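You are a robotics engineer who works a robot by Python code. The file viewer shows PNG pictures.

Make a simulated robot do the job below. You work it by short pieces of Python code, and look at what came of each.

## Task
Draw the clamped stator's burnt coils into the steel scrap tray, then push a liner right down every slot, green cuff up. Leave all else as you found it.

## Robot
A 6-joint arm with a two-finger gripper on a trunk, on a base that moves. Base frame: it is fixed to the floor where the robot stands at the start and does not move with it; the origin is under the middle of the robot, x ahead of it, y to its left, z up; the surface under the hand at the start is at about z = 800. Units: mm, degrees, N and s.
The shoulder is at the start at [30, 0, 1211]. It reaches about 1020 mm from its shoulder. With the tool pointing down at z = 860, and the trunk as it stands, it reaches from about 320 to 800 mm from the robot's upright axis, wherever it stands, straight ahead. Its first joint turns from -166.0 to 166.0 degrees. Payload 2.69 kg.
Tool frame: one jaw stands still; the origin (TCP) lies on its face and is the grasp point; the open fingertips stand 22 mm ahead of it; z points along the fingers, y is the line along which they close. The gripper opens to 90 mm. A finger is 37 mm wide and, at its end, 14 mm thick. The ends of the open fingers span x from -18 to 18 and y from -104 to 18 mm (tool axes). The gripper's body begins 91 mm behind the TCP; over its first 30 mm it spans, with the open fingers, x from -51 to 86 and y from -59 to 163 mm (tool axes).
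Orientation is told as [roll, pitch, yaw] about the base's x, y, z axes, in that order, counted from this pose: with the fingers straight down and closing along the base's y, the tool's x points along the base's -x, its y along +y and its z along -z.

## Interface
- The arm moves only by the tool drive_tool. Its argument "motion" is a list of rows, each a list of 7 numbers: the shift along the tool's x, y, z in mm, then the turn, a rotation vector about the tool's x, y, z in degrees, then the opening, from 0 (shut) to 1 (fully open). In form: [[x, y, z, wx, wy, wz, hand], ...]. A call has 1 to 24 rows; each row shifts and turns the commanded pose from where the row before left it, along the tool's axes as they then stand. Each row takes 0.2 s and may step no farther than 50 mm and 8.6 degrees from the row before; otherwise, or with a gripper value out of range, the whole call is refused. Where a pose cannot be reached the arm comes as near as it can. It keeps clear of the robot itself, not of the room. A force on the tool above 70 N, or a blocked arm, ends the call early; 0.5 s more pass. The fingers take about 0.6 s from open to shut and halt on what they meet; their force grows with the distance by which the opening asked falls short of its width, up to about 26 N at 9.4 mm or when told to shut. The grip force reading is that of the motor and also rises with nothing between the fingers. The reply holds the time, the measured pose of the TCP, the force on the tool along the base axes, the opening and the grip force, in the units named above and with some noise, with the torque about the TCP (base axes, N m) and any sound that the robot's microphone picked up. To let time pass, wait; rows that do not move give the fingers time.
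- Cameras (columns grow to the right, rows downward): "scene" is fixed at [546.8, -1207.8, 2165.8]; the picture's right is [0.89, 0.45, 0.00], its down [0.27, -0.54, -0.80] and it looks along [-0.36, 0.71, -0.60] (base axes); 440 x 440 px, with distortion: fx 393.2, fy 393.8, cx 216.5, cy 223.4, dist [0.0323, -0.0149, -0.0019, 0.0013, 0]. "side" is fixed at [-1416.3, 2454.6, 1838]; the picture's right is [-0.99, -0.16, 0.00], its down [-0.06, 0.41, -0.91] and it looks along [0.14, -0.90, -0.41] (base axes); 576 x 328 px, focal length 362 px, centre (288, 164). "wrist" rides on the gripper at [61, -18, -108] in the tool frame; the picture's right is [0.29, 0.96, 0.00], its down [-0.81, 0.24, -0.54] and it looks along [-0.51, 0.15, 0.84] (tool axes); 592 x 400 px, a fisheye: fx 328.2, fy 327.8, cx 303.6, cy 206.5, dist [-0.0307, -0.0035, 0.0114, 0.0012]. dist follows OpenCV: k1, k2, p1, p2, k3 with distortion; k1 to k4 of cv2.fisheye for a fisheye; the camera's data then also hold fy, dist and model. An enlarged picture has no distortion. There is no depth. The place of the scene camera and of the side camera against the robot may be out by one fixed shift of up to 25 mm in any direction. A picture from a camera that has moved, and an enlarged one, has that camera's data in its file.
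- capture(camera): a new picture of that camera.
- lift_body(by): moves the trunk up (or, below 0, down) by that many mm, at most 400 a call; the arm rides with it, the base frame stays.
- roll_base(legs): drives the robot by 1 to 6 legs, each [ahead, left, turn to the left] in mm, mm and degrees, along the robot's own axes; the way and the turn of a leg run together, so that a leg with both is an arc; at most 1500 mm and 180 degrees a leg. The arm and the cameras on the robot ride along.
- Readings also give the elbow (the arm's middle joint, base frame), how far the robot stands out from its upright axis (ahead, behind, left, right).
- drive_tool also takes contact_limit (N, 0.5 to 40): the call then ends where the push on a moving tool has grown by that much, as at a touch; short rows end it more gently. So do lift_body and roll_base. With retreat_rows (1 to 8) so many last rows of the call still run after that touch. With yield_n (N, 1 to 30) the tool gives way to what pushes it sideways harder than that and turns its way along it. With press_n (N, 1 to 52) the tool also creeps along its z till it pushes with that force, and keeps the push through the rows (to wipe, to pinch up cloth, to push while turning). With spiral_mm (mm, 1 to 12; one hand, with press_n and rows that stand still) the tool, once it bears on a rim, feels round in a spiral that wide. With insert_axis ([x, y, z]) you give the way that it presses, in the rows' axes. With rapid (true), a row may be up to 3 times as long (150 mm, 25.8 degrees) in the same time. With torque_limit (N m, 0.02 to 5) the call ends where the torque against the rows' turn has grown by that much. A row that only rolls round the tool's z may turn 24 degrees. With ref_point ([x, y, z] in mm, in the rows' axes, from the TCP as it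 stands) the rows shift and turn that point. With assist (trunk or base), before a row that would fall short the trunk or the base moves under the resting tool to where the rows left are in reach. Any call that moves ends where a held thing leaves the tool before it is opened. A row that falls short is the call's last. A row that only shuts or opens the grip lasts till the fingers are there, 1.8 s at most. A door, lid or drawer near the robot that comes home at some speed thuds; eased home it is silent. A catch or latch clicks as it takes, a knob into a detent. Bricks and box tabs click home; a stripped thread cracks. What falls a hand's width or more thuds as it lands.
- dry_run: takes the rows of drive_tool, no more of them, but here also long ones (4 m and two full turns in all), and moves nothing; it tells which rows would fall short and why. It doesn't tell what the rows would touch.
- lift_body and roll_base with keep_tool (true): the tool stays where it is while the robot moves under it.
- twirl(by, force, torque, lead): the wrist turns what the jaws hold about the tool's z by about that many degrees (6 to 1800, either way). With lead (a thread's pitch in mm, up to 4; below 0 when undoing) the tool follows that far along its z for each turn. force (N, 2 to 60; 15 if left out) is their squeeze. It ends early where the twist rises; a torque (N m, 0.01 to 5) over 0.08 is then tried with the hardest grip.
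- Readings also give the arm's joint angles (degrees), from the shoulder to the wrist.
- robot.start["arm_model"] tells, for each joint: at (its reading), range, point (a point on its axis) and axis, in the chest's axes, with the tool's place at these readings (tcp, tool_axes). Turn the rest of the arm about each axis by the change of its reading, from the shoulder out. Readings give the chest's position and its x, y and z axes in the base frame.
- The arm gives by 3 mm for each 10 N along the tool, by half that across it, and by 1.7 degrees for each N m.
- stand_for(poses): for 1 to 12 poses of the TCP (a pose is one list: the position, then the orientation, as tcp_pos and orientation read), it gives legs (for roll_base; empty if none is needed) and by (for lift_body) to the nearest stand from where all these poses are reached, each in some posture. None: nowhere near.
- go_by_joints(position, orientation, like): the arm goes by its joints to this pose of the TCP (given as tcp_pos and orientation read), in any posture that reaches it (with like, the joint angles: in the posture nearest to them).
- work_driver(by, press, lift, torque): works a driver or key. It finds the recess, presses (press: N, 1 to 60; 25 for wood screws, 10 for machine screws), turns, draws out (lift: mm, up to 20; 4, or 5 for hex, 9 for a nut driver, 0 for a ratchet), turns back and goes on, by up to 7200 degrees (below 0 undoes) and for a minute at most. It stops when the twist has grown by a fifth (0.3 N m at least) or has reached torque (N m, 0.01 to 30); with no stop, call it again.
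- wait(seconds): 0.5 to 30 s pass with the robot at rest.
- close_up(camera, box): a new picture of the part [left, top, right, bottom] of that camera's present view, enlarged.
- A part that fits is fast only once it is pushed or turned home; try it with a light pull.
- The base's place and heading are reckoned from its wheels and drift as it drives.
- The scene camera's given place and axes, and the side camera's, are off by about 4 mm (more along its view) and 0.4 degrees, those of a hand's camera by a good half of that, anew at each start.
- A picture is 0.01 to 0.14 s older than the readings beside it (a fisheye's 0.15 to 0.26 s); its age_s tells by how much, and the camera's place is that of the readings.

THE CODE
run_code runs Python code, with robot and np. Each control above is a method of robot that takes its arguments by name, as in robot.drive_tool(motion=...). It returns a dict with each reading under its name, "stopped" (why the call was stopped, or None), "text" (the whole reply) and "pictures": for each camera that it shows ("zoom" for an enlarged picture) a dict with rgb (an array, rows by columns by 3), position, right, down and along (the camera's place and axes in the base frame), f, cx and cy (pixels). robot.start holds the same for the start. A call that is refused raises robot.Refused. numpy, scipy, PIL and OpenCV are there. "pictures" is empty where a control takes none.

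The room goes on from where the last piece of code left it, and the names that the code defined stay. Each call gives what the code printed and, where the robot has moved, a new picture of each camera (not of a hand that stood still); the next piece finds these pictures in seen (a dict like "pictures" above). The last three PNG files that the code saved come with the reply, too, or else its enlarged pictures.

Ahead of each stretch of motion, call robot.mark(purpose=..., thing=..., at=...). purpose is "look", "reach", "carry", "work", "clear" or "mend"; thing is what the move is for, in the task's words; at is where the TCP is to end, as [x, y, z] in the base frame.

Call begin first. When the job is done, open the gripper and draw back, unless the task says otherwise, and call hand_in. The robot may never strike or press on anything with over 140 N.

Request:
begin()

```text
The code runs in /workdir/runs/start0.
clock: 0.0
tcp_pos: [292.5, -377.7, 1032.3]
orientation: [0.1, 0.1, 0.0]
ft_force: [0.5, 0.1, 0.2]
ft_torque: [0.01, -0.03, 0.01]
grip_width: 90.1
grasp_force: 0.1
joint angles: [55.2, 25.9, 0.0, 119.7, 0.0, 34.3, -55.2]
elbow: [152.5, -175.8, 1559.0]
trunk travel left (down, up): [-280.0, 260.0]
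robot x, y, heading: [1.1, 0.3, 0.2]
stands out: [359.0, 270.0, 270.0, 485.0]
chest position: [1.6, -2.6, 1209.9]
chest axes: [[1.0, 0.0, -0.0018], [0.0, 1.0, 0.002], [0.0018, -0.002, 1.0]]
at 0 s; pictures: scene, wrist, side
```

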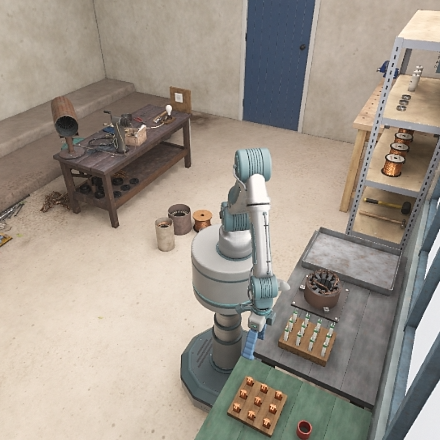

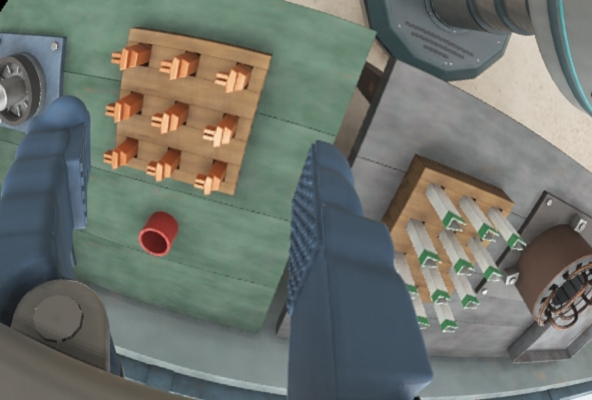

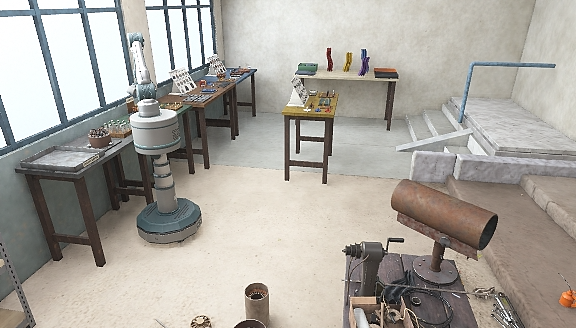

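```python
import json
print({k:v for k,v in robot.start.items() if k not in('pictures',)})
for c,p in robot.start['pictures'].items():
    print(c,{k:v for k,v in p.items() if k!='rgb'})
from PIL import Image
def save(p,name): Image.fromarray(np.asarray(p['rgb']).astype(np.uint8)).save(name)
r=robot.close_up(camera='scene',box=[270,220,410,380]); z1=r['pictures']['zoom']; save(z1,'z1.png')
r=robot.close_up(camera='scene',box=[290,255,360,325]); z2=r['pictures']['zoom']; save(z2,'z2.png')
r=robot.close_up(camera='wrist',box=[380,140,592,380]); z3=r['pictures']['zoom']; save(z3,'z3.png')
print({k:v for k,v in z3.items() if k!='rgb'}, z3['rgb'].shape)
```

```text
{'stopped': None, 'text': 'clock: 0.0\ntcp_pos: [292.5, -377.7, 1032.3]\norientation: [0.1, 0.1, 0.0]\nft_force: [0.5, 0.1, 0.2]\nft_torque: [0.01, -0.03, 0.01]\ngrip_width: 90.1\ngrasp_force: 0.1\njoint angles: [55.2, 25.9, 0.0, 119.7, 0.0, 34.3, -55.2]\nelbow: [152.5, -175.8, 1559.0]\ntrunk travel left (down, up): [-280.0, 260.0]\nrobot x, y, heading: [1.1, 0.3, 0.2]\nstands out: [359.0, 270.0, 270.0, 485.0]\nchest position: [1.6, -2.6, 1209.9]\nchest axes: [[1.0, 0.0, -0.0018], [0.0, 1.0, 0.002], [0.0018, -0.002, 1.0]]', 'clock': 0.0, 'tcp_pos': [292.5, -377.7, 1032.3], 'orientation': [0.1, 0.1, 0.0], 'ft_force': [0.5, 0.1, 0.2], 'ft_torque': [0.01, -0.03, 0.01], 'grip_width': 90.1, 'grasp_force': 0.1, 'joint angles': [55.2, 25.9, 0.0, 119.7, 0.0, 34.3, -55.2], 'elbow': [152.5, -175.8, 1559.0], 'trunk travel left (down, up)': [-280.0, 260.0], 'robot x, y, heading': [1.1, 0.3, 0.2], 'stands out': [359.0, 270.0, 270.0, 485.0], 'chest position': [1.6, -2.6, 1209.9], 'chest axes': [[1.0, 0.0, -0.0018], [0.0, 1.0, 0.002], [0.0018, -0.002, 1.0]], 'arm_model': {'at': [55.17, 25.91, 0.0, 119.67, 0.01, 34.35, -55.18], 'range':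 [[-164.0, 164.0], [-84.0, 118.0], [0.0, 0.0], [2.0, 147.0], [-164.0, 164.0], [-115.0, 115.0], [-172.0, 172.0]], 'point': [[28.2, 2.0, -172.4], [27.9, 2.4, 0.7], [58.0, -41.0, 110.3], [148.8, -171.6, 348.8], [206.2, -254.1, 272.6], [288.8, -372.7, 63.0], [289.0, -372.9, -7.0]], 'axis': [[0.0018, -0.002, -1.0], [0.8209, 0.5711, 0.0003], [0.0, 0.0, 0.0], [0.8209, 0.5711, 0.0003], [0.3243, -0.4657, -0.8234], [0.8209, 0.571, 0.0004], [0.0026, -0.003, -1.0]], 'slides': [False, False, False, False, False, False, False], 'tcp': [289.4, -373.4, -175.0], 'tool_axes': [[-1.0, -0.0001, -0.0026], [-0.0001, 1.0, -0.003], [0.0026, -0.003, -1.0]]}}
scene {'position': array([  546.8, -1207.8,  2165.8]), 'right': array([0.893 , 0.4501, 0.    ]), 'down': array([ 0.2712, -0.538 , -0.7981]), 'along': array([-0.3593,  0.7127, -0.6025]), 'f': 393.2, 'cx': 216.5, 'cy': 223.4, 'fy': 393.8, 'dist': array([ 0.0323, -0.0149, -0.0019,  0.0013,  0.    ]), 'model': 'radial', 'age_s': 0.12}
wrist {'position': array([ 233.5, -397. , 1141.4]), 'right': array([-2.885e-01,  9.575e-01,  4.000e-04]), 'down': array([0.8087, 0.2435, 0.5354]), 'along': array([ 0.5126,  0.1548, -0.8445]), 'f': 328.2, 'cx': 303.6, 'cy': 206.5, 'fy': 327.8, 'dist': array([-0.0307, -0.0035,  0.0114,  0.0012]), 'model': 'fisheye', 'age_s': 0.161}
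side {'position': array([-1416.3,  2454.6,  1838. ]), 'right': array([-0.9878, -0.1556,  0.    ]), 'down': array([-0.0642,  0.4075, -0.911 ]), 'along': array([ 0.1417, -0.8999, -0.4125]), 'f': 361.7, 'cx': 288.0, 'cy': 164.0, 'age_s': 0.084}
{'position': array([ 233.5, -397. , 1141.4]), 'right': array([-2.885e-01,  9.575e-01,  4.000e-04]), 'down': array([0.8087, 0.2435, 0.5354]), 'along': array([ 0.5126,  0.1548, -0.8445]), 'f': 475.1, 'cx': -114.2, 'cy': 153.6, 'age_s': 0.161} (592, 592, 3)
at 0 s; pictures: z1.png, z2.png, z3.png
```

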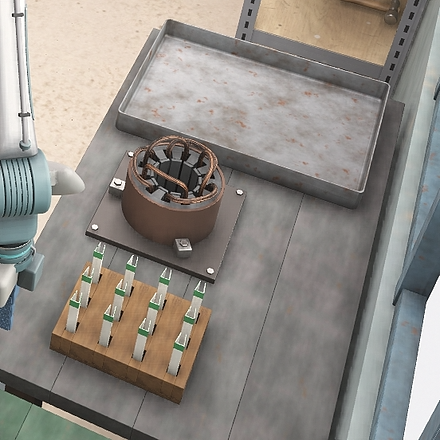

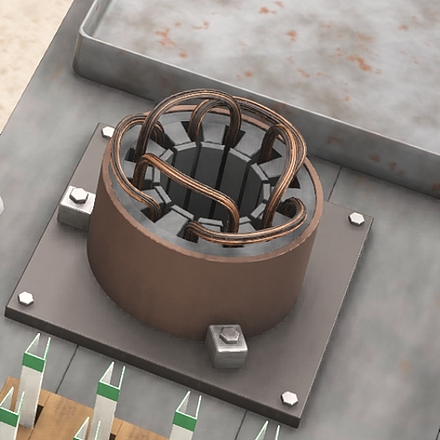

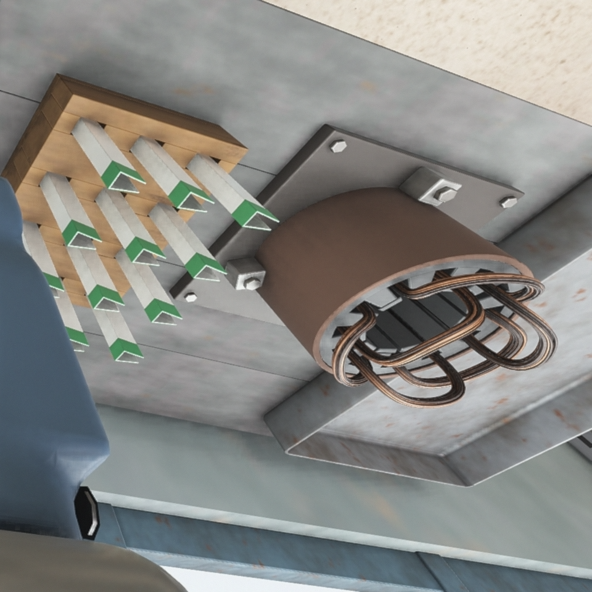

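```python
import cv2
from scipy.spatial.transform import Rotation as Rot
def ray(p,u,v):
    m=p.get('model')
    fx=p['f']; fy=p.get('fy',fx)
    K=np.array([[fx,0,p['cx']],[0,fy,p['cy']],[0,0,1.]])
    pt=np.array([[[u,v]]],float)
    if m=='fisheye': x,y=cv2.fisheye.undistortPoints(pt,K,np.array(p['dist'],float))[0,0]
    elif m=='radial': x,y=cv2.undistortPoints(pt,K,np.array(p['dist'],float))[0,0]
    else: x,y=(u-p['cx'])/fx,(v-p['cy'])/fy
    d=x*np.array(p['right'])+y*np.array(p['down'])+np.array(p['along'])
    return np.array(p['position'],float),d/np.linalg.norm(d)
def proj(p,X):
    X=np.atleast_2d(np.array(X,float))-np.array(p['position'])
    M=np.linalg.inv(np.array([p['right'],p['down'],p['along']]).T)
    c=X@M.T
    fx=p['f']; fy=p.get('fy',fx)
    K=np.array([[fx,0,p['cx']],[0,fy,p['cy']],[0,0,1.]])
    m=p.get('model')
    if m=='fisheye': return cv2.fisheye.projectPoints(c[None],np.zeros(3),np.zeros(3),K,np.array(p['dist'],float))[0][0]
    if m=='radial': return cv2.projectPoints(c,np.zeros(3),np.zeros(3),K,np.array(p['dist'],float))[0][:,0]
    return np.c_[fx*c[:,0]/c[:,2]+p['cx'],fy*c[:,1]/c[:,2]+p['cy']]
def onz(p,u,v,z):
    o,d=ray(p,u,v); return o+d*(z-o[2])/d[2]
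def tri(obs):
    A=np.zeros((3,3));b=np.zeros(3);R=[]
    for p,u,v in obs:
        o,d=ray(p,u,v);M=np.eye(3)-np.outer(d,d);A+=M;b+=M@o;R.append((o,M))
    X=np.linalg.solve(A,b)
    return X.round(1),[round(float(np.linalg.norm(M@(X-o))),1) for o,M in R]
def zoom(cam,box,name):
    p=robot.close_up(camera=cam,box=[int(b) for b in box])['pictures']['zoom']; save(p,name); return p
z4=zoom('scene',[275,300,345,370],'z4.png')
z5=zoom('wrist',[385,170,535,340],'z5.png')
z6=zoom('wrist',[500,220,592,340],'z6.png')
print(tri([(z2,27,298),(z3,338,146)]),tri([(z2,289,398),(z3,190,297)]),tri([(z2,107,131),(z3,508,202)]))
print(tri([(z2,229,334),(z3,252,283)]),tri([(z2,79,195),(z3,446,193)]))
```

```text
(array([319.5,  19.8, 811.2]), [3.9, 3.9]) (array([507.2,   9.5, 816. ]), [3.6, 3.6]) (array([322.8, 213.7, 808.3]), [4.1, 4.1])
(array([458. ,  29.7, 834.9]), [3.6, 3.6]) (array([325.9, 119.6, 827.6]), [3.3, 3.3])
at 0 s; pictures: z4.png, z5.png, z6.png
```

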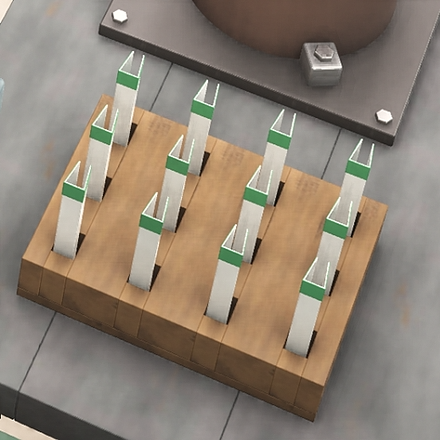

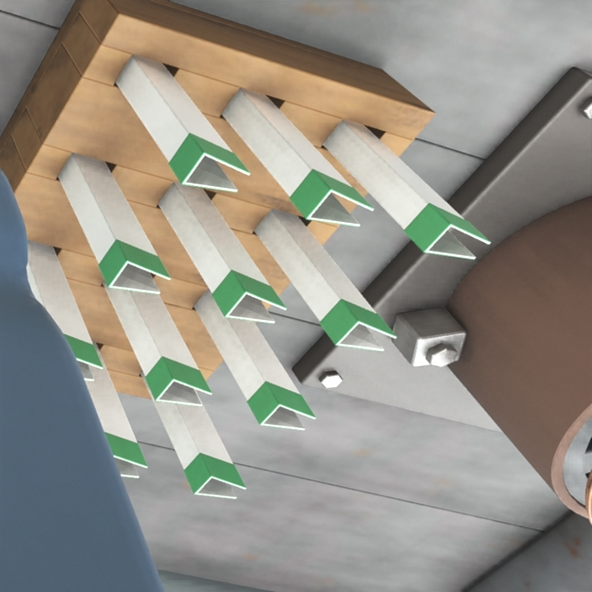

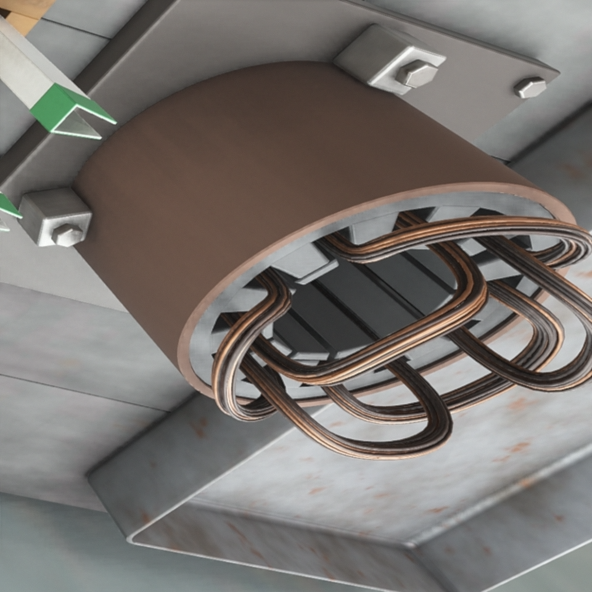

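```python
from scipy.optimize import least_squares
# scene shift from common points
pairs=[((27,298),(338,146)),((289,398),(190,297)),((107,131),(508,202)),((229,334),(252,283)),((79,195),(446,193))]
rimS=[(98,178),(106,212),(150,248),(215,266),(280,259),(316,235),(325,205),(312,168)]
rimW=[(178,355),(186,322),(225,272),(290,226),(380,194),(470,182),(540,194),(575,218),(195,390)]
def res(x):
    p=dict(z2); p['position']=z2['position']+x[:3]
    r=[]
    for a,b in pairs:
        o1,d1=ray(p,*a);o2,d2=ray(z3,*b);n=np.cross(d1,d2);r.append((o1-o2)@n/np.linalg.norm(n))
    for a in rimS: r.append(np.linalg.norm(onz(p,*a,x[5])[:2]-x[3:5])-x[6])
    for a in rimW: r.append(np.linalg.norm(onz(z6,*a,x[5])[:2]-x[3:5])-x[6])
    # bolts level
    r+=list(x[:3]*0.05)
    return r
s=least_squares(res,[0,0,0,415,115,890,80]);print(s.x.round(1),np.round(s.fun,1))
def big(p,box,name,sc=3):
    im=Image.fromarray(np.asarray(p['rgb']).astype(np.uint8)).crop(box); im.resize((im.width*sc,im.height*sc),Image.BICUBIC).save(name)
z7=zoom('scene',[303,264,345,306],'z7.png')
big(z7,(0,0,440,440),'z7.png',2)
z8=zoom('side',[10,110,130,190],'z8.png')
```

```text
[  2.   12.6 -19.9 416.6 102.8 892.1  77.3] [-1.8 -2.6 -0.8 -2.1  0.3 -1.4  3.4  2.5  0.1  0.4  2.2  1.7  0.3 -3.2
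 -3.  -0.7  1.9  0.1 -1.3 -1.8  0.2 -1.4  0.1  0.6 -1. ]
at 0 s; pictures: z7.png, z8.png
```

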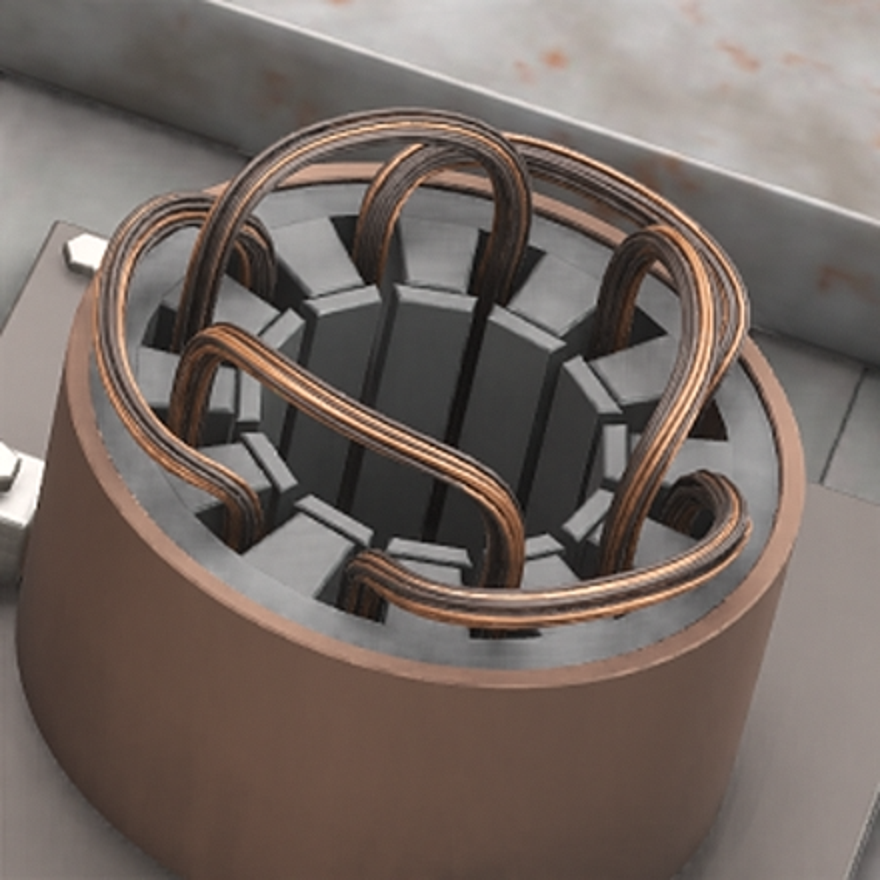

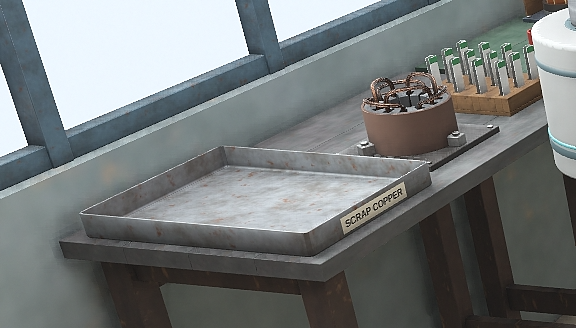

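```python
R0=np.diag([-1.,1,-1])
def Rof(o): return Rot.from_euler('xyz',o,degrees=True).as_matrix()@R0
def oof(R): return Rot.from_matrix(R@R0).as_euler('xyz',degrees=True)
S={'last':robot.start,'g':1.0}
LOG=[]
def cur():
    r=S['last']; return np.array(r['tcp_pos'],float),Rof(r['orientation'])
def brief(r):
    print('t',r['clock'],'pos',r['tcp_pos'],'ori',r['orientation'],'F',r['ft_force'],'T',r['ft_torque'],'w',r['grip_width'],'gf',r['grasp_force'],'stop',r['stopped'])
    ex=[l for l in r['text'].split('\n') if not any(l.startswith(k) for k in('clock','tcp_pos','orientation','ft_','grip_w','grasp_f','elbow','trunk t','robot x','stands out','chest'))]
    print('   ',' | '.join(ex))
def rows_for(wps,start=None,g0=None):
    # wps: list of (pos, ori(euler) or None, grip or None, step_mm)
    p,R=cur() if start is None else start
    g=S['g'] if g0 is None else g0
    rows=[]
    for w in wps:
        P=np.array(w[0],float); R1=R if w[1] is None else Rof(w[1]); g1=g if w[2] is None else w[2]
        st=w[3] if len(w)>3 else 45
        rv=Rot.from_matrix(R.T@R1).as_rotvec()
        n=max(1,int(np.ceil(np.linalg.norm(P-p)/st)),int(np.ceil(np.degrees(np.linalg.norm(rv))/8.4)))
        Rc=R
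        for i in range(n):
            rows.append([*(Rc.T@(P-p)/n),*np.degrees(rv/n),float(g+(g1-g)*(i+1)/n)])
            Rc=Rc@Rot.from_rotvec(rv/n).as_matrix()
        p,R,g=P,R1,g1
    return [[float(x) for x in r] for r in rows]
def drive(rows,quiet=False,**kw):
    for i in range(0,len(rows),24):
        r=robot.drive_tool(motion=rows[i:i+24],**kw); S['last']=r; S['g']=rows[i:i+24][-1][6]; LOG.append({k:v for k,v in r.items() if k!='pictures'})
        if r['stopped']: break
    if not quiet: brief(r)
    return r
def go(wps,**kw): return drive(rows_for(wps),**kw)
def cap(cam='wrist'): return robot.capture(camera=cam)['pictures'][cam]
robot.mark(purpose='reach',thing='burnt coil',at=[410,70,990])
r=go([([360,-130,1010],[0,0,0],0.7)])
wA=cap(); save(wA,'wA.png')
print(proj(wA,[[415,105,890],[410,-80,890]]))
```

```text
t 2.3 pos [361.6, -127.0, 1008.9] ori [0.1, 0.0, -0.2] F [-0.1, 0.9, -1.0] T [0.01, -0.01, 0.01] w 62.6 gf 0.2 stop None
    joint angles: [21.2, 19.5, 0.0, 138.1, 0.1, 22.4, -21.1] | joints allow a turn about the tool's z of: [190.0, -150.0]
[[504.84549587 237.68581402]
 [343.96999053 185.81027982]]
at 2 s; pictures: scene, wrist, side, wA.png
```

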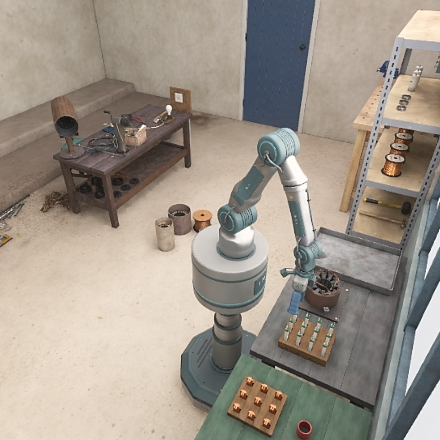

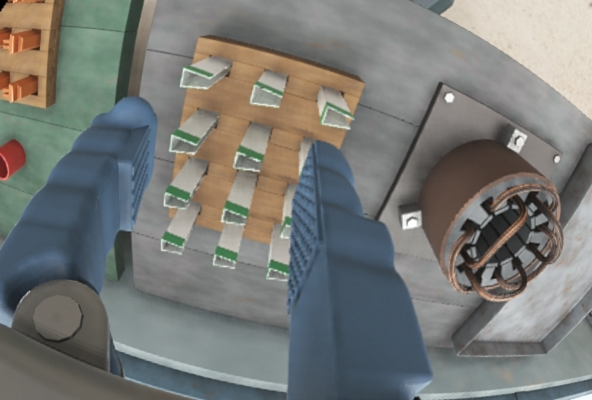

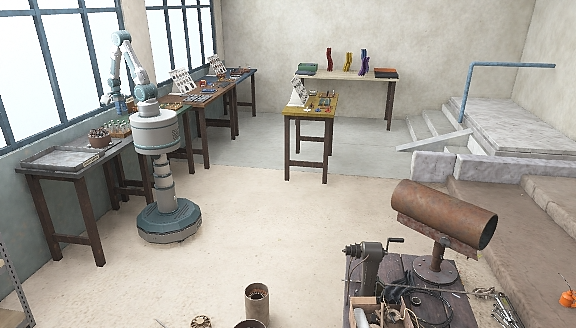

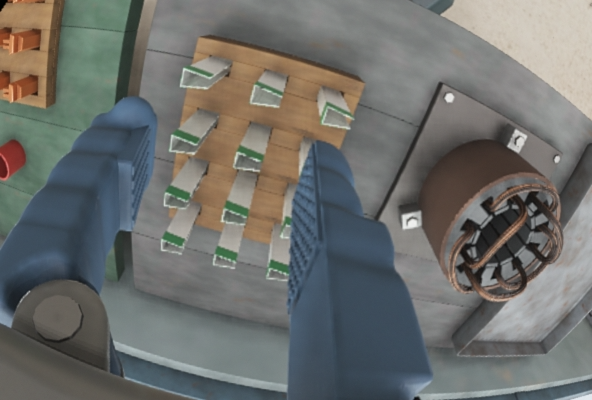

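```python
a1=zoom('wrist',[435,165,575,305],'a1.png')
a2=zoom('wrist',[150,30,370,290],'a2.png')
a3=zoom('wrist',[225,55,365,195],'a3.png')
a4=zoom('wrist',[150,45,290,185],'a4.png')
a5=zoom('wrist',[155,155,295,295],'a5.png')
save(a1,'a1.png');save(a2,'a2.png');save(a3,'a3.png')
```

```text
at 2 s; pictures: a1.png, a2.png, a3.png
```

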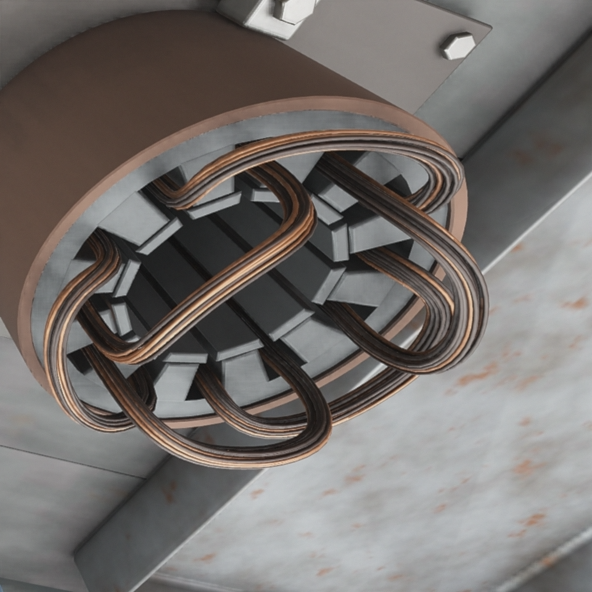

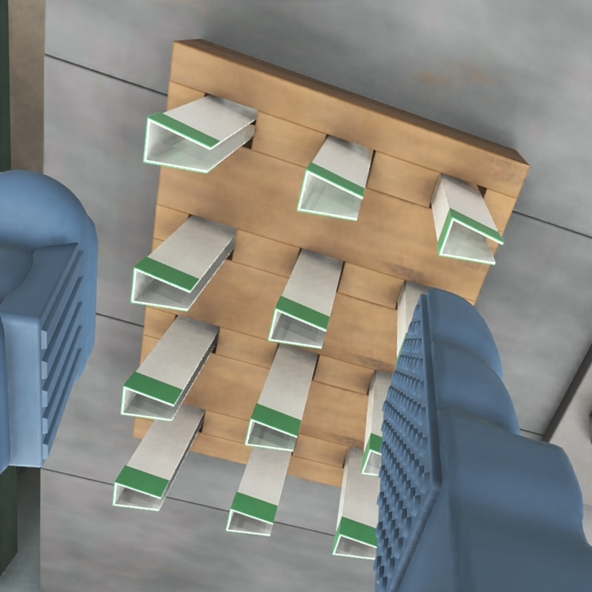

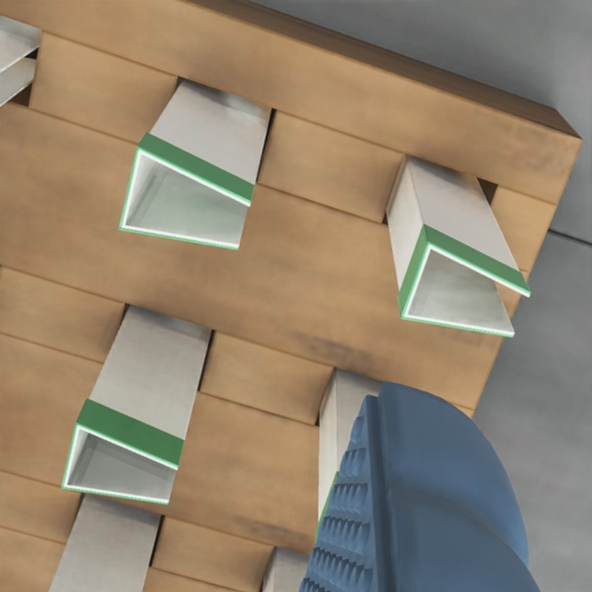

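```python
for pz,pa,A,B in [(z5,a2,[(205,152),(181,184),(249,174),(236,190)],[(148,118),(145,161),(212,147),(206,171)]),
  (z5,a3,[(330,193),(306,217),(373,209),(359,224)],[(138,148),(122,228),(250,205),(238,247)]),
  (z5,a3,[(450,225),(425,252),(489,242),(474,257)],[(428,241),(402,317),(529,295),(513,335)])]:
    print([tri([(pz,*a),(pa,*b)]) for a,b in zip(A,B)])
print('rack corners',tri([(z5,434,112),(a2,528,165)]),tri([(z5,120,12),(a2,173,42)]))
print('bolt',tri([(z6,532,90),(a1,460,47)]))
rimA=[(18,325),(30,265),(62,215),(130,160),(220,115),(310,96),(380,103),(440,135),(468,210),(30,370)]
def res(x):
    r=[]
    for a in rimW: r.append(np.linalg.norm(onz(z6,*a,x[2])[:2]-x[0:2])-x[3])
    for a in rimA: r.append(np.linalg.norm(onz(a1,*a,x[2])[:2]-x[0:2])-x[3])
    return r
s=least_squares(res,[415,105,890,77]);print(s.x.round(1),np.round(s.fun,1))
def topview(p,z,cx,cy,half,sc=5):
    n=int(2*half*sc); u=(np.arange(n)+.5)/sc-half
    X,Y=np.meshgrid(cx+u,cy-u)
    q=proj(p,np.c_[X.ravel(),Y.ravel(),np.full(n*n,z)]).astype(np.float32).reshape(n,n,2)
    return cv2.remap(np.asarray(p['rgb']).astype(np.uint8),q[...,0],q[...,1],cv2.INTER_CUBIC)
def grid(im,cx,cy,half,sc=5,st=20):
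    im=im.copy()
    for x in np.arange(np.ceil((cx-half)/st)*st,cx+half,st):
        u=int((x-cx+half)*sc); cv2.line(im,(u,0),(u,12),(255,255,0),1); cv2.putText(im,str(int(x)),(u-12,24),0,0.4,(255,255,0),1)
    for y in np.arange(np.ceil((cy-half)/st)*st,cy+half,st):
        v=int((cy+half-y)*sc); cv2.line(im,(0,v),(12,v),(255,255,0),1); cv2.putText(im,str(int(y)),(14,v+4),0,0.4,(255,255,0),1)
    return im
Image.fromarray(grid(topview(a1,s.x[2],s.x[0],s.x[1],90),s.x[0],s.x[1],90)).save('t1.png')
```

```text
[(array([ 347. , -215.2,  906.2]), [0.4, 0.4]), (array([ 360.7, -215.6,  905.7]), [0.9, 0.9]), (array([ 350.4, -195.5,  905.5]), [0.9, 0.9]), (array([ 357.8, -196.3,  905.9]), [0.6, 0.6])]
[(array([ 348.6, -165.4,  906.7]), [1.2, 1.2]), (array([ 361.6, -165.3,  905. ]), [0.5, 0.5]), (array([ 351.6, -145.6,  905.6]), [0.4, 0.4]), (array([ 358.9, -145.8,  905.3]), [0.4, 0.4])]
[(array([ 349.1, -115.4,  906. ]), [0.9, 0.9]), (array([ 362.5, -115.4,  906. ]), [0.6, 0.6]), (array([352.6, -95.4, 905. ]), [0.5, 0.5]), (array([360.1, -95.5, 904.9]), [0.5, 0.5])]
rack corners (array([334.7, -81.3, 837.3]), [0.6, 0.6]) (array([ 331.7, -230. ,  838.2]), [0.1, 0.1])
bolt (array([322.9, 196.8, 816. ]), [0.9, 0.9])
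[416.2 106.1 890.4  76.6] [-0.9 -1.2  0.3  2.4  0.  -1.7 -2.3 -0.   1.3 -0.6  0.3  0.7 -0.5  0.
  0.7  0.6  0.7  0.8 -0.6]
at 2 s; pictures: t1.png
```

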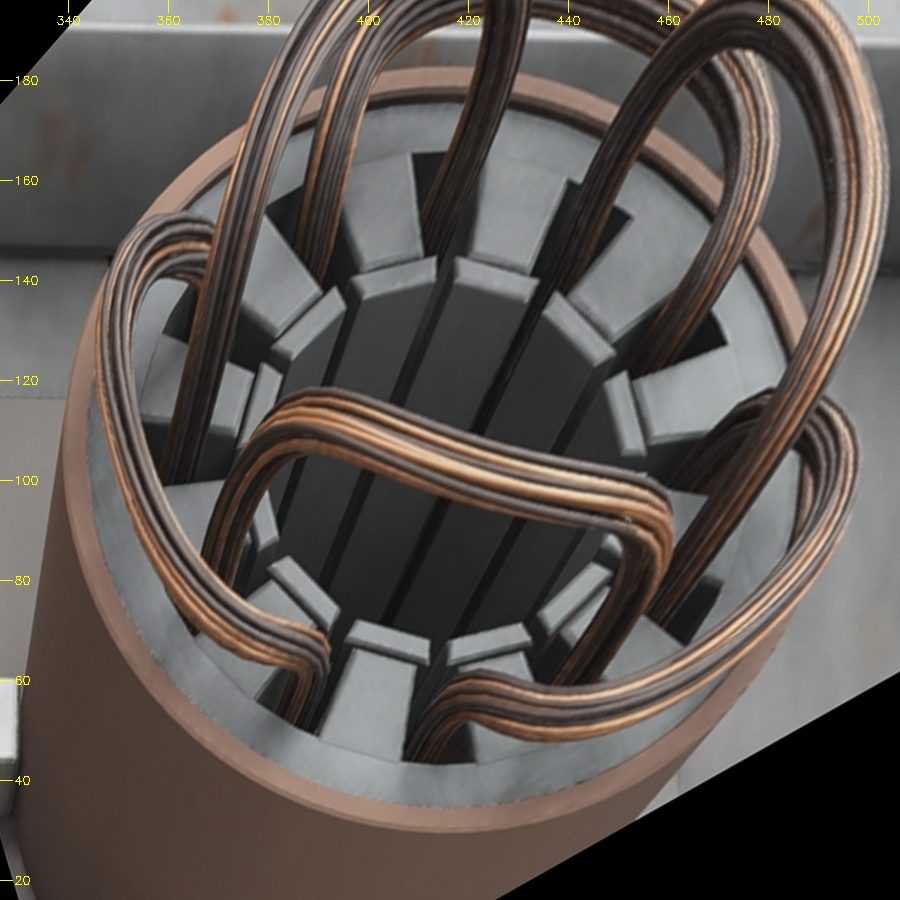

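```python
r=go([([400,50,1000],[0,0,-13],0.45),([407,80,985],[0,0,-16],0.4,25)])
wB=cap(); 
print(proj(wB,[[415,105,890],[405,71,920]]))
b1=zoom('wrist',[200,90,460,350],'b1.png')
```

```text
t 4.8 pos [405.0, 77.2, 986.0] ori [-0.3, -0.4, -15.9] F [-0.2, 0.5, 0.3] T [0.0, -0.02, 0.01] w 36.0 gf 0.1 stop None
    joint angles: [-12.0, 25.1, 0.0, 133.9, -1.3, 20.7, 29.1] | joints allow a turn about the tool's z of: [140.0, -200.0]
[[347.48465976 135.06716173]
 [294.79180003 135.25835745]]
at 5 s; pictures: scene, wrist, side, b1.png
```

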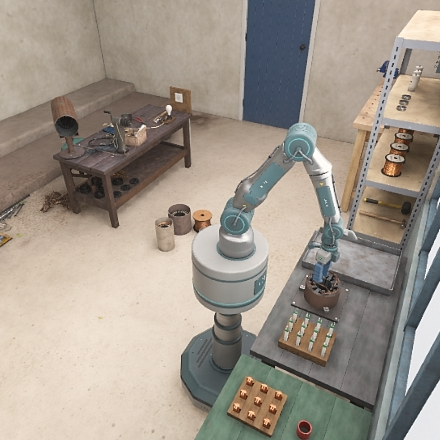

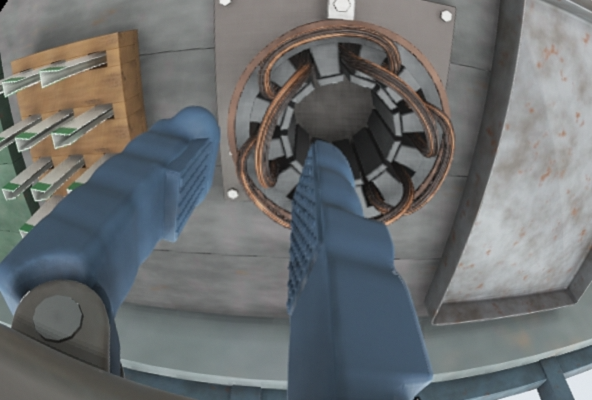

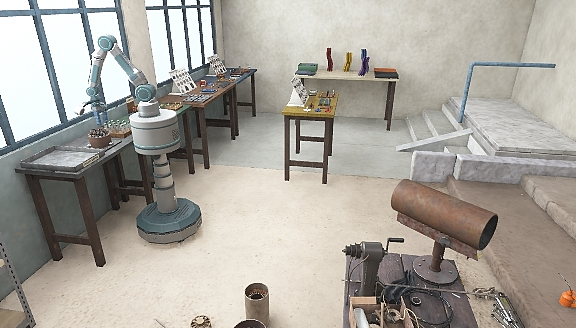

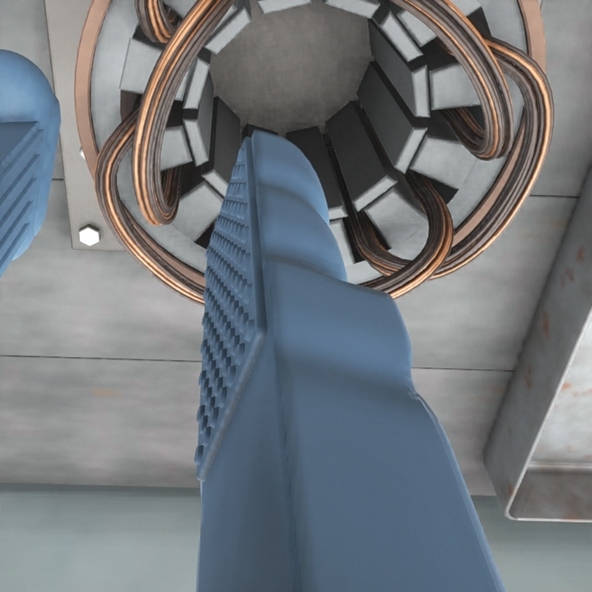

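```python
b2=zoom('wrist',[220,5,460,245],'b2.png')
b3=zoom('wrist',[225,15,365,155],'b3.png')
b4=zoom('wrist',[320,20,460,160],'b4.png')
b5=zoom('wrist',[220,110,360,250],'b5.png')
Image.fromarray(grid(topview(b2,890.4,415,105,90),415,105,90)).save('t1.png')
big(b2,(0,0,592,592),'b2.png',2)
ims=[grid(topview(p,920,415,105,90,3),415,105,90,3) for p in (a1,b2)]
Image.fromarray(np.hstack(ims)).save('t2.png')
```

```text
at 5 s; pictures: t1.png, b2.png, t2.png
```

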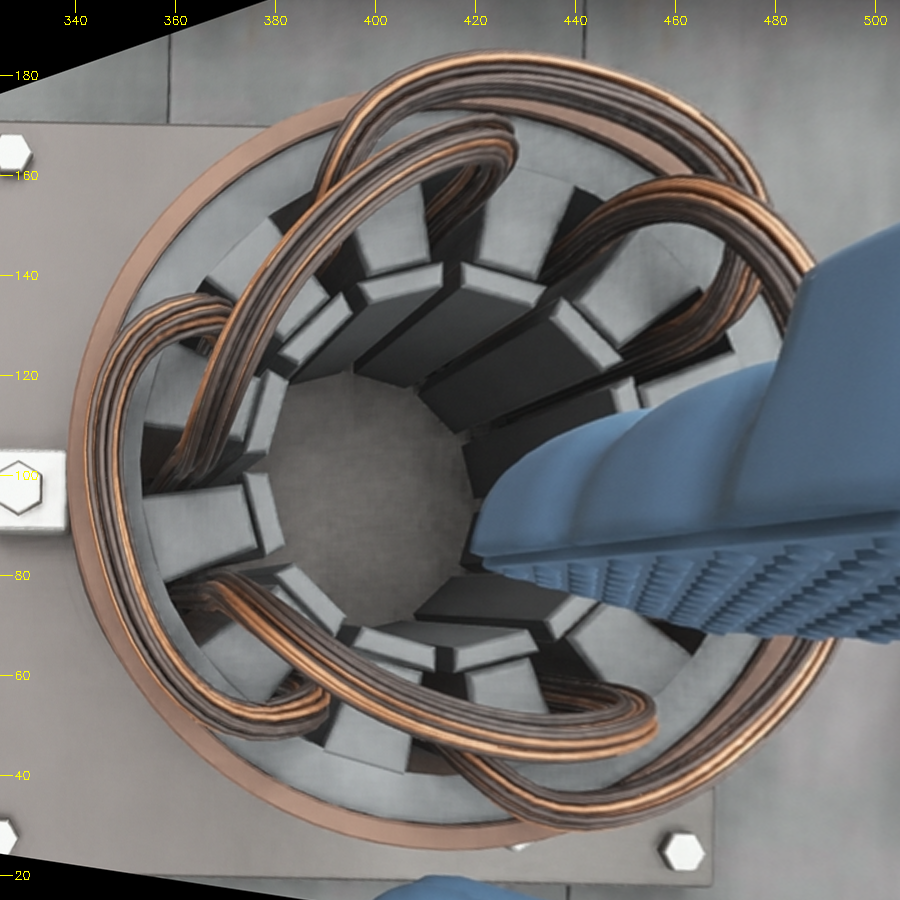

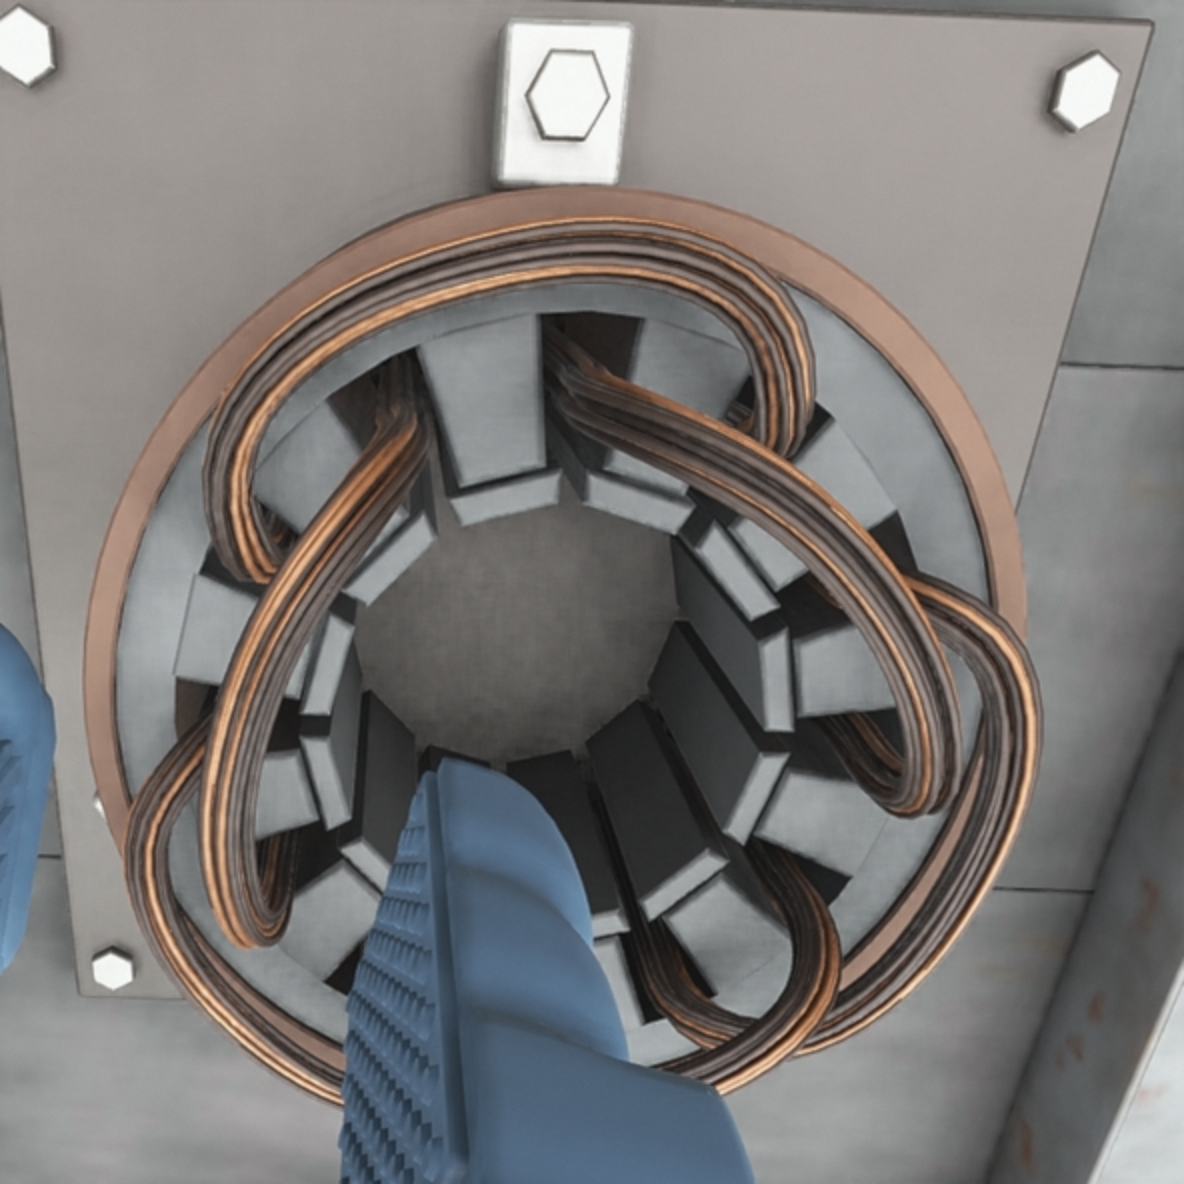

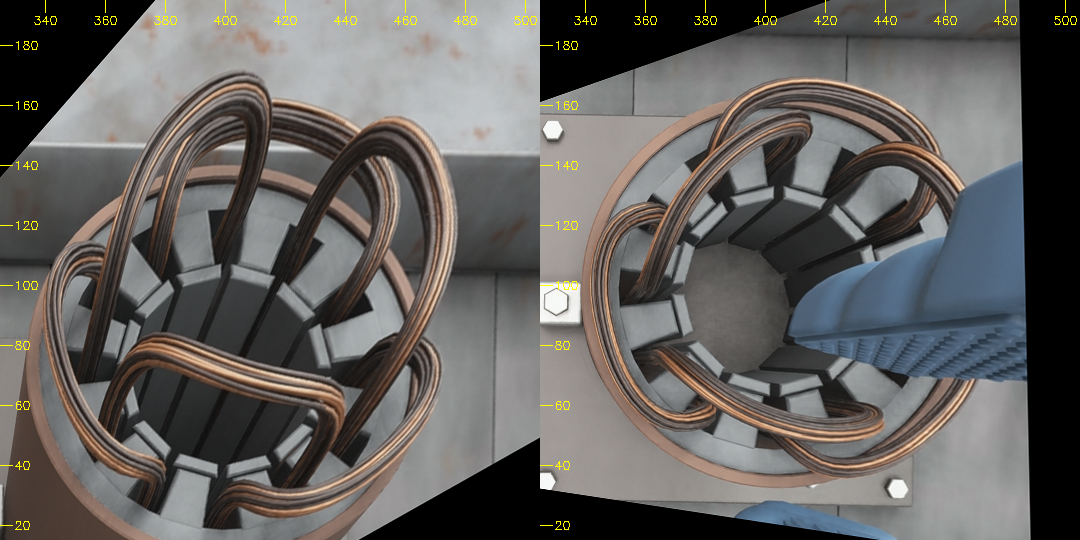

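```python
from scipy.interpolate import splprep,splev
def curve(pts,n=400):
    pts=np.array(pts,float); t,_=splprep(pts.T,s=0,k=min(3,len(pts)-1)); return np.array(splev(np.linspace(0,1,n),t)).T
def match(pA,ptsA,pB,ptsB,zr=(885,950)):
    c=curve(ptsB)
    for a in ptsA:
        zs=np.arange(*zr,0.25); X=np.array([onz(pA,*a,z) for z in zs]); q=proj(pB,X)
        d=np.linalg.norm(q[:,None]-c[None],axis=2).min(1); i=d.argmin()
        v=X[i][:2]-[415,105]
        print(X[i].round(1),round(d[i],1),'r',round(np.linalg.norm(v),1),'ang',round(np.degrees(np.arctan2(v[1],v[0]))%360))
h=lambda L:[(u/2,v/2) for u,v in L]
print('low 150-240');match(b2,h([(232,500),(240,420),(320,335),(440,275),(560,250),(680,262),(760,310)]),a1,[(175,197),(215,170),(260,152),(320,142),(380,143),(430,155),(448,180),(425,205)])
print('low 270-0');match(b2,h([(160,800),(150,860),(175,950),(230,1020),(300,1075)]),a1,[(105,250),(80,290),(58,330),(57,370),(75,405),(110,420),(140,405)])
print('A');match(b2,h([(385,455),(325,545),(268,650),(238,760),(232,860),(245,920)]),a1,[(270,172),(298,205),(292,235),(250,266),(200,303),(150,345),(120,350),(95,320)])
print('B');match(b2,h([(600,405),(700,450),(800,525),(880,610),(922,700),(930,780)]),a1,[(335,168),(400,210),(450,255),(473,300),(460,345),(425,362),(380,345),(340,315)])
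# tray
for u,v in [(167,20),(388,85),(362,192),(119,110)]:
    p=dict(z1);p['position']=z1['position']+np.array([2,12.6,-19.9]);print('tray',onz(p,u,v,835).round())
print(tri([(z6,133,541),(wB,434,323)]),tri([(z6,92,478),(a1,76,556)]))
```

```text
low 150-240
[376.5  52.9 903.8] 0.4 r 64.8 ang 233
[365.5  55.1 908. ] 0.3 r 70.3 ang 225
[355.2  66.  909.8] 0.3 r 71.4 ang 213
[348.2  81.1 911.8] 0.2 r 70.9 ang 200
[344.9  93.8 930. ] 0.3 r 71.0 ang 189
[346.7 112.6 901.2] 0.2 r 68.7 ang 174
[351.5 121.7 910.2] 0.2 r 65.7 ang 165
low 270-0
[420.8  39.6 906.8] 0.2 r 65.7 ang 275
[429.9  37.6 909.5] 0.3 r 69.0 ang 282
[445.1  40.8 911.8] 0.3 r 70.9 ang 295
[439.5  53.6 941.5] 0.3 r 57.0 ang 295
[457.   62.4 930. ] 0.2 r 59.9 ang 315
A
[368.2  74.6 916.5] 0.4 r 55.8 ang 213
[376.6  67.4 930. ] 0.5 r 53.7 ang 224
[389.4  60.  931.2] 0.4 r 51.8 ang 240
[404.1  55.4 931.8] 0.4 r 50.7 ang 258
[419.2  53.8 931.2] 0.3 r 51.4 ang 275
[434.2  53.9 921.2] 0.0 r 54.6 ang 291
B
[360.8 100.3 926.5] 0.2 r 54.4 ang 185
[365.  112.3 929.8] 0.3 r 50.5 ang 172
[372.4 124.4 934.5] 0.4 r 46.8 ang 156
[382.3 136.2 934.2] 0.3 r 45.2 ang 136
[394.1 144.8 932.5] 0.4 r 45.0 ang 118
[416.8 161.7 903. ] 0.0 r 56.7 ang 88
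tray [287. 578. 835.]
tray [700. 568. 835.]
tray [694. 266. 835.]
tray [280. 280. 835.]
(array([686.8, 256.5, 844.7]), [1.0, 1.0]) (array([684.3, 254. , 804.2]), [0.7, 0.7])
at 5 s; pictures: none, as the robot has not moved
```

```python
b6=zoom('wrist',[0,60,340,400],'b6.png')
big(b6,(0,0,592,592),'b6.png',2)
def totool(p,r):
    P=np.array(r['tcp_pos']);R=Rof(r['orientation']);q=dict(p)
    q['position']=R.T@(p['position']-P)
    for k in('right','down','along'): q[k]=R.T@p[k]
    return q
tB=totool(wB,S['last']);print({k:v for k,v in tB.items() if k!='rgb'})
def onx(p,u,v,x,ax=0):
    o,d=ray(p,u,v); return (o+d*(x-o[ax])/d[ax]).round(1)
print('pivot',[onx(tB,58,316,x) for x in(18,22,26)])
print('fixed pad',[onx(tB,u,v,0,1) for u,v in[(315,143),(317,245),(289,312),(300,180)]])
```

```text
{'position': array([  60.92990884,  -19.07915394, -108.92961991]), 'right': array([2.88210233e-01, 9.57605624e-01, 3.74077360e-04]), 'down': array([-0.80843978,  0.24357618, -0.5357518 ]), 'along': array([-0.51305598,  0.15411938,  0.84430698]), 'f': 328.2, 'cx': 303.6, 'cy': 206.5, 'fy': 327.8, 'dist': array([-0.0307, -0.0035,  0.0114,  0.0012]), 'model': 'fisheye', 'age_s': 0.16}
pivot [array([ 18. , -44.9, -86.8]), array([ 22. , -42.5, -88.8]), array([ 26. , -40.1, -90.9])]
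fixed pad [array([14. ,  0. , 20.5]), array([  9.7,   0. , -41.9]), array([-18.5,   0. , -42.6]), array([-8.5,  0. , 27.8])]
at 5 s; pictures: b6.png
```

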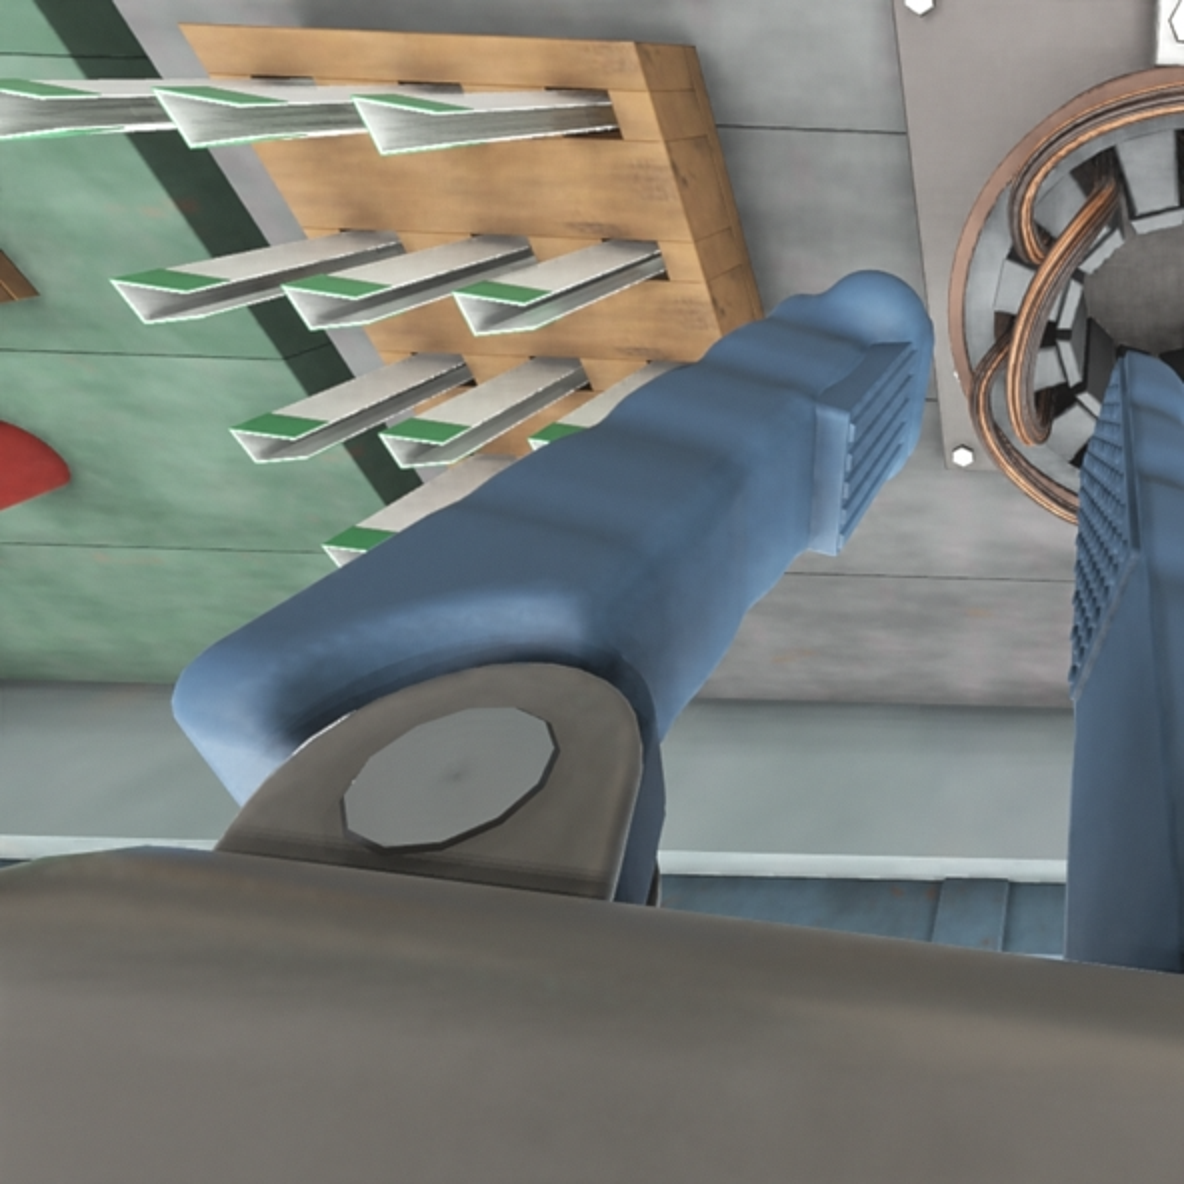

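```python
t6=totool(b6,S['last'])
for x in(9,12,15,18):
    print(x,'near',[onx(t6,u/2,v/2,x) for u,v in[(915,345),(852,410)]],'far',[onx(t6,u/2,v/2,-x) for u,v in[(905,440),(838,552)]],'tip',onx(t6,885/2,272/2,x))
ta=totool(a2,LOG[0])
for x in(9,12,15,18):
    print(x,'near',[onx(ta,u,v,x) for u,v in[(82,243),(41,319)]],'far',[onx(ta,u,v,-x) for u,v in[(82,372),(42,467)]],'tip',onx(ta,30,170,x))
```

```text
9 near [array([  9. , -41. ,   8.2]), array([  9. , -43.2, -21.4])] far [array([ -9. , -39.1,   2.7]), array([ -9. , -40. , -33.1])] tip [  9.  -57.   44.4]
12 near [array([ 12. , -39.7,   1.5]), array([ 12. , -41.8, -26.4])] far [array([-12. , -40. ,   7.5]), array([-12. , -40.8, -29.9])] tip [ 12.  -54.8  35.5]
15 near [array([ 15. , -38.4,  -5.3]), array([ 15. , -40.4, -31.5])] far [array([-15. , -40.9,  12.3]), array([-15. , -41.7, -26.6])] tip [ 15.  -52.6  26.6]
18 near [array([ 18. , -37.2, -12.1]), array([ 18. , -39. , -36.6])] far [array([-18. , -41.7,  17.1]), array([-18. , -42.6, -23.4])] tip [ 18.  -50.4  17.8]
9 near [array([  9. , -68.7,  10.3]), array([  9. , -61.4, -21.2])] far [array([ -9. , -61.3,  -6.2]), array([ -9. , -55.6, -33.4])] tip [  9.  -93.9  42.3]
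12 near [array([ 12. , -65.9,   3.5]), array([ 12. , -59. , -26.2])] far [array([-12. , -63.1,  -1.8]), array([-12. , -57.2, -30.2])] tip [ 12.  -89.6  33.7]
15 near [array([ 15. , -63.1,  -3.3]), array([ 15. , -56.6, -31.3])] far [array([-15. , -64.9,   2.6]), array([-15. , -58.7, -27. ])] tip [ 15.  -85.4  25. ]
18 near [array([ 18. , -60.3, -10.2]), array([ 18. , -54.2, -36.3])] far [array([-18. , -66.7,   6.9]), array([-18. , -60.3, -23.8])] tip [ 18.  -81.1  16.4]
at 5 s; pictures: none, as the robot has not moved
```

```python
robot.mark(purpose='reach',thing='burnt coil',at=[405,64.5,932])
r=go([([405,65,962],[0,0,-15],0.3,20),([405,64.5,932],[0,0,-15],0.3,6)],contact_limit=6)
c1=zoom('wrist',[170,60,410,300],'c1.png')
c2=zoom('scene',[295,250,355,310],'c2.png')
```

```text
t 7.5 pos [404.3, 66.2, 930.5] ori [-0.1, 0.3, -14.7] F [-0.3, -0.8, -0.2] T [-0.01, -0.01, 0.0] w 27.4 gf 0.1 stop None
    joint angles: [-9.9, 33.5, 0.0, 133.8, 0.2, 12.8, 24.5] | joints allow a turn about the tool's z of: [150.0, -190.0]
at 8 s; pictures: scene, wrist, side, c1.png, c2.png
```

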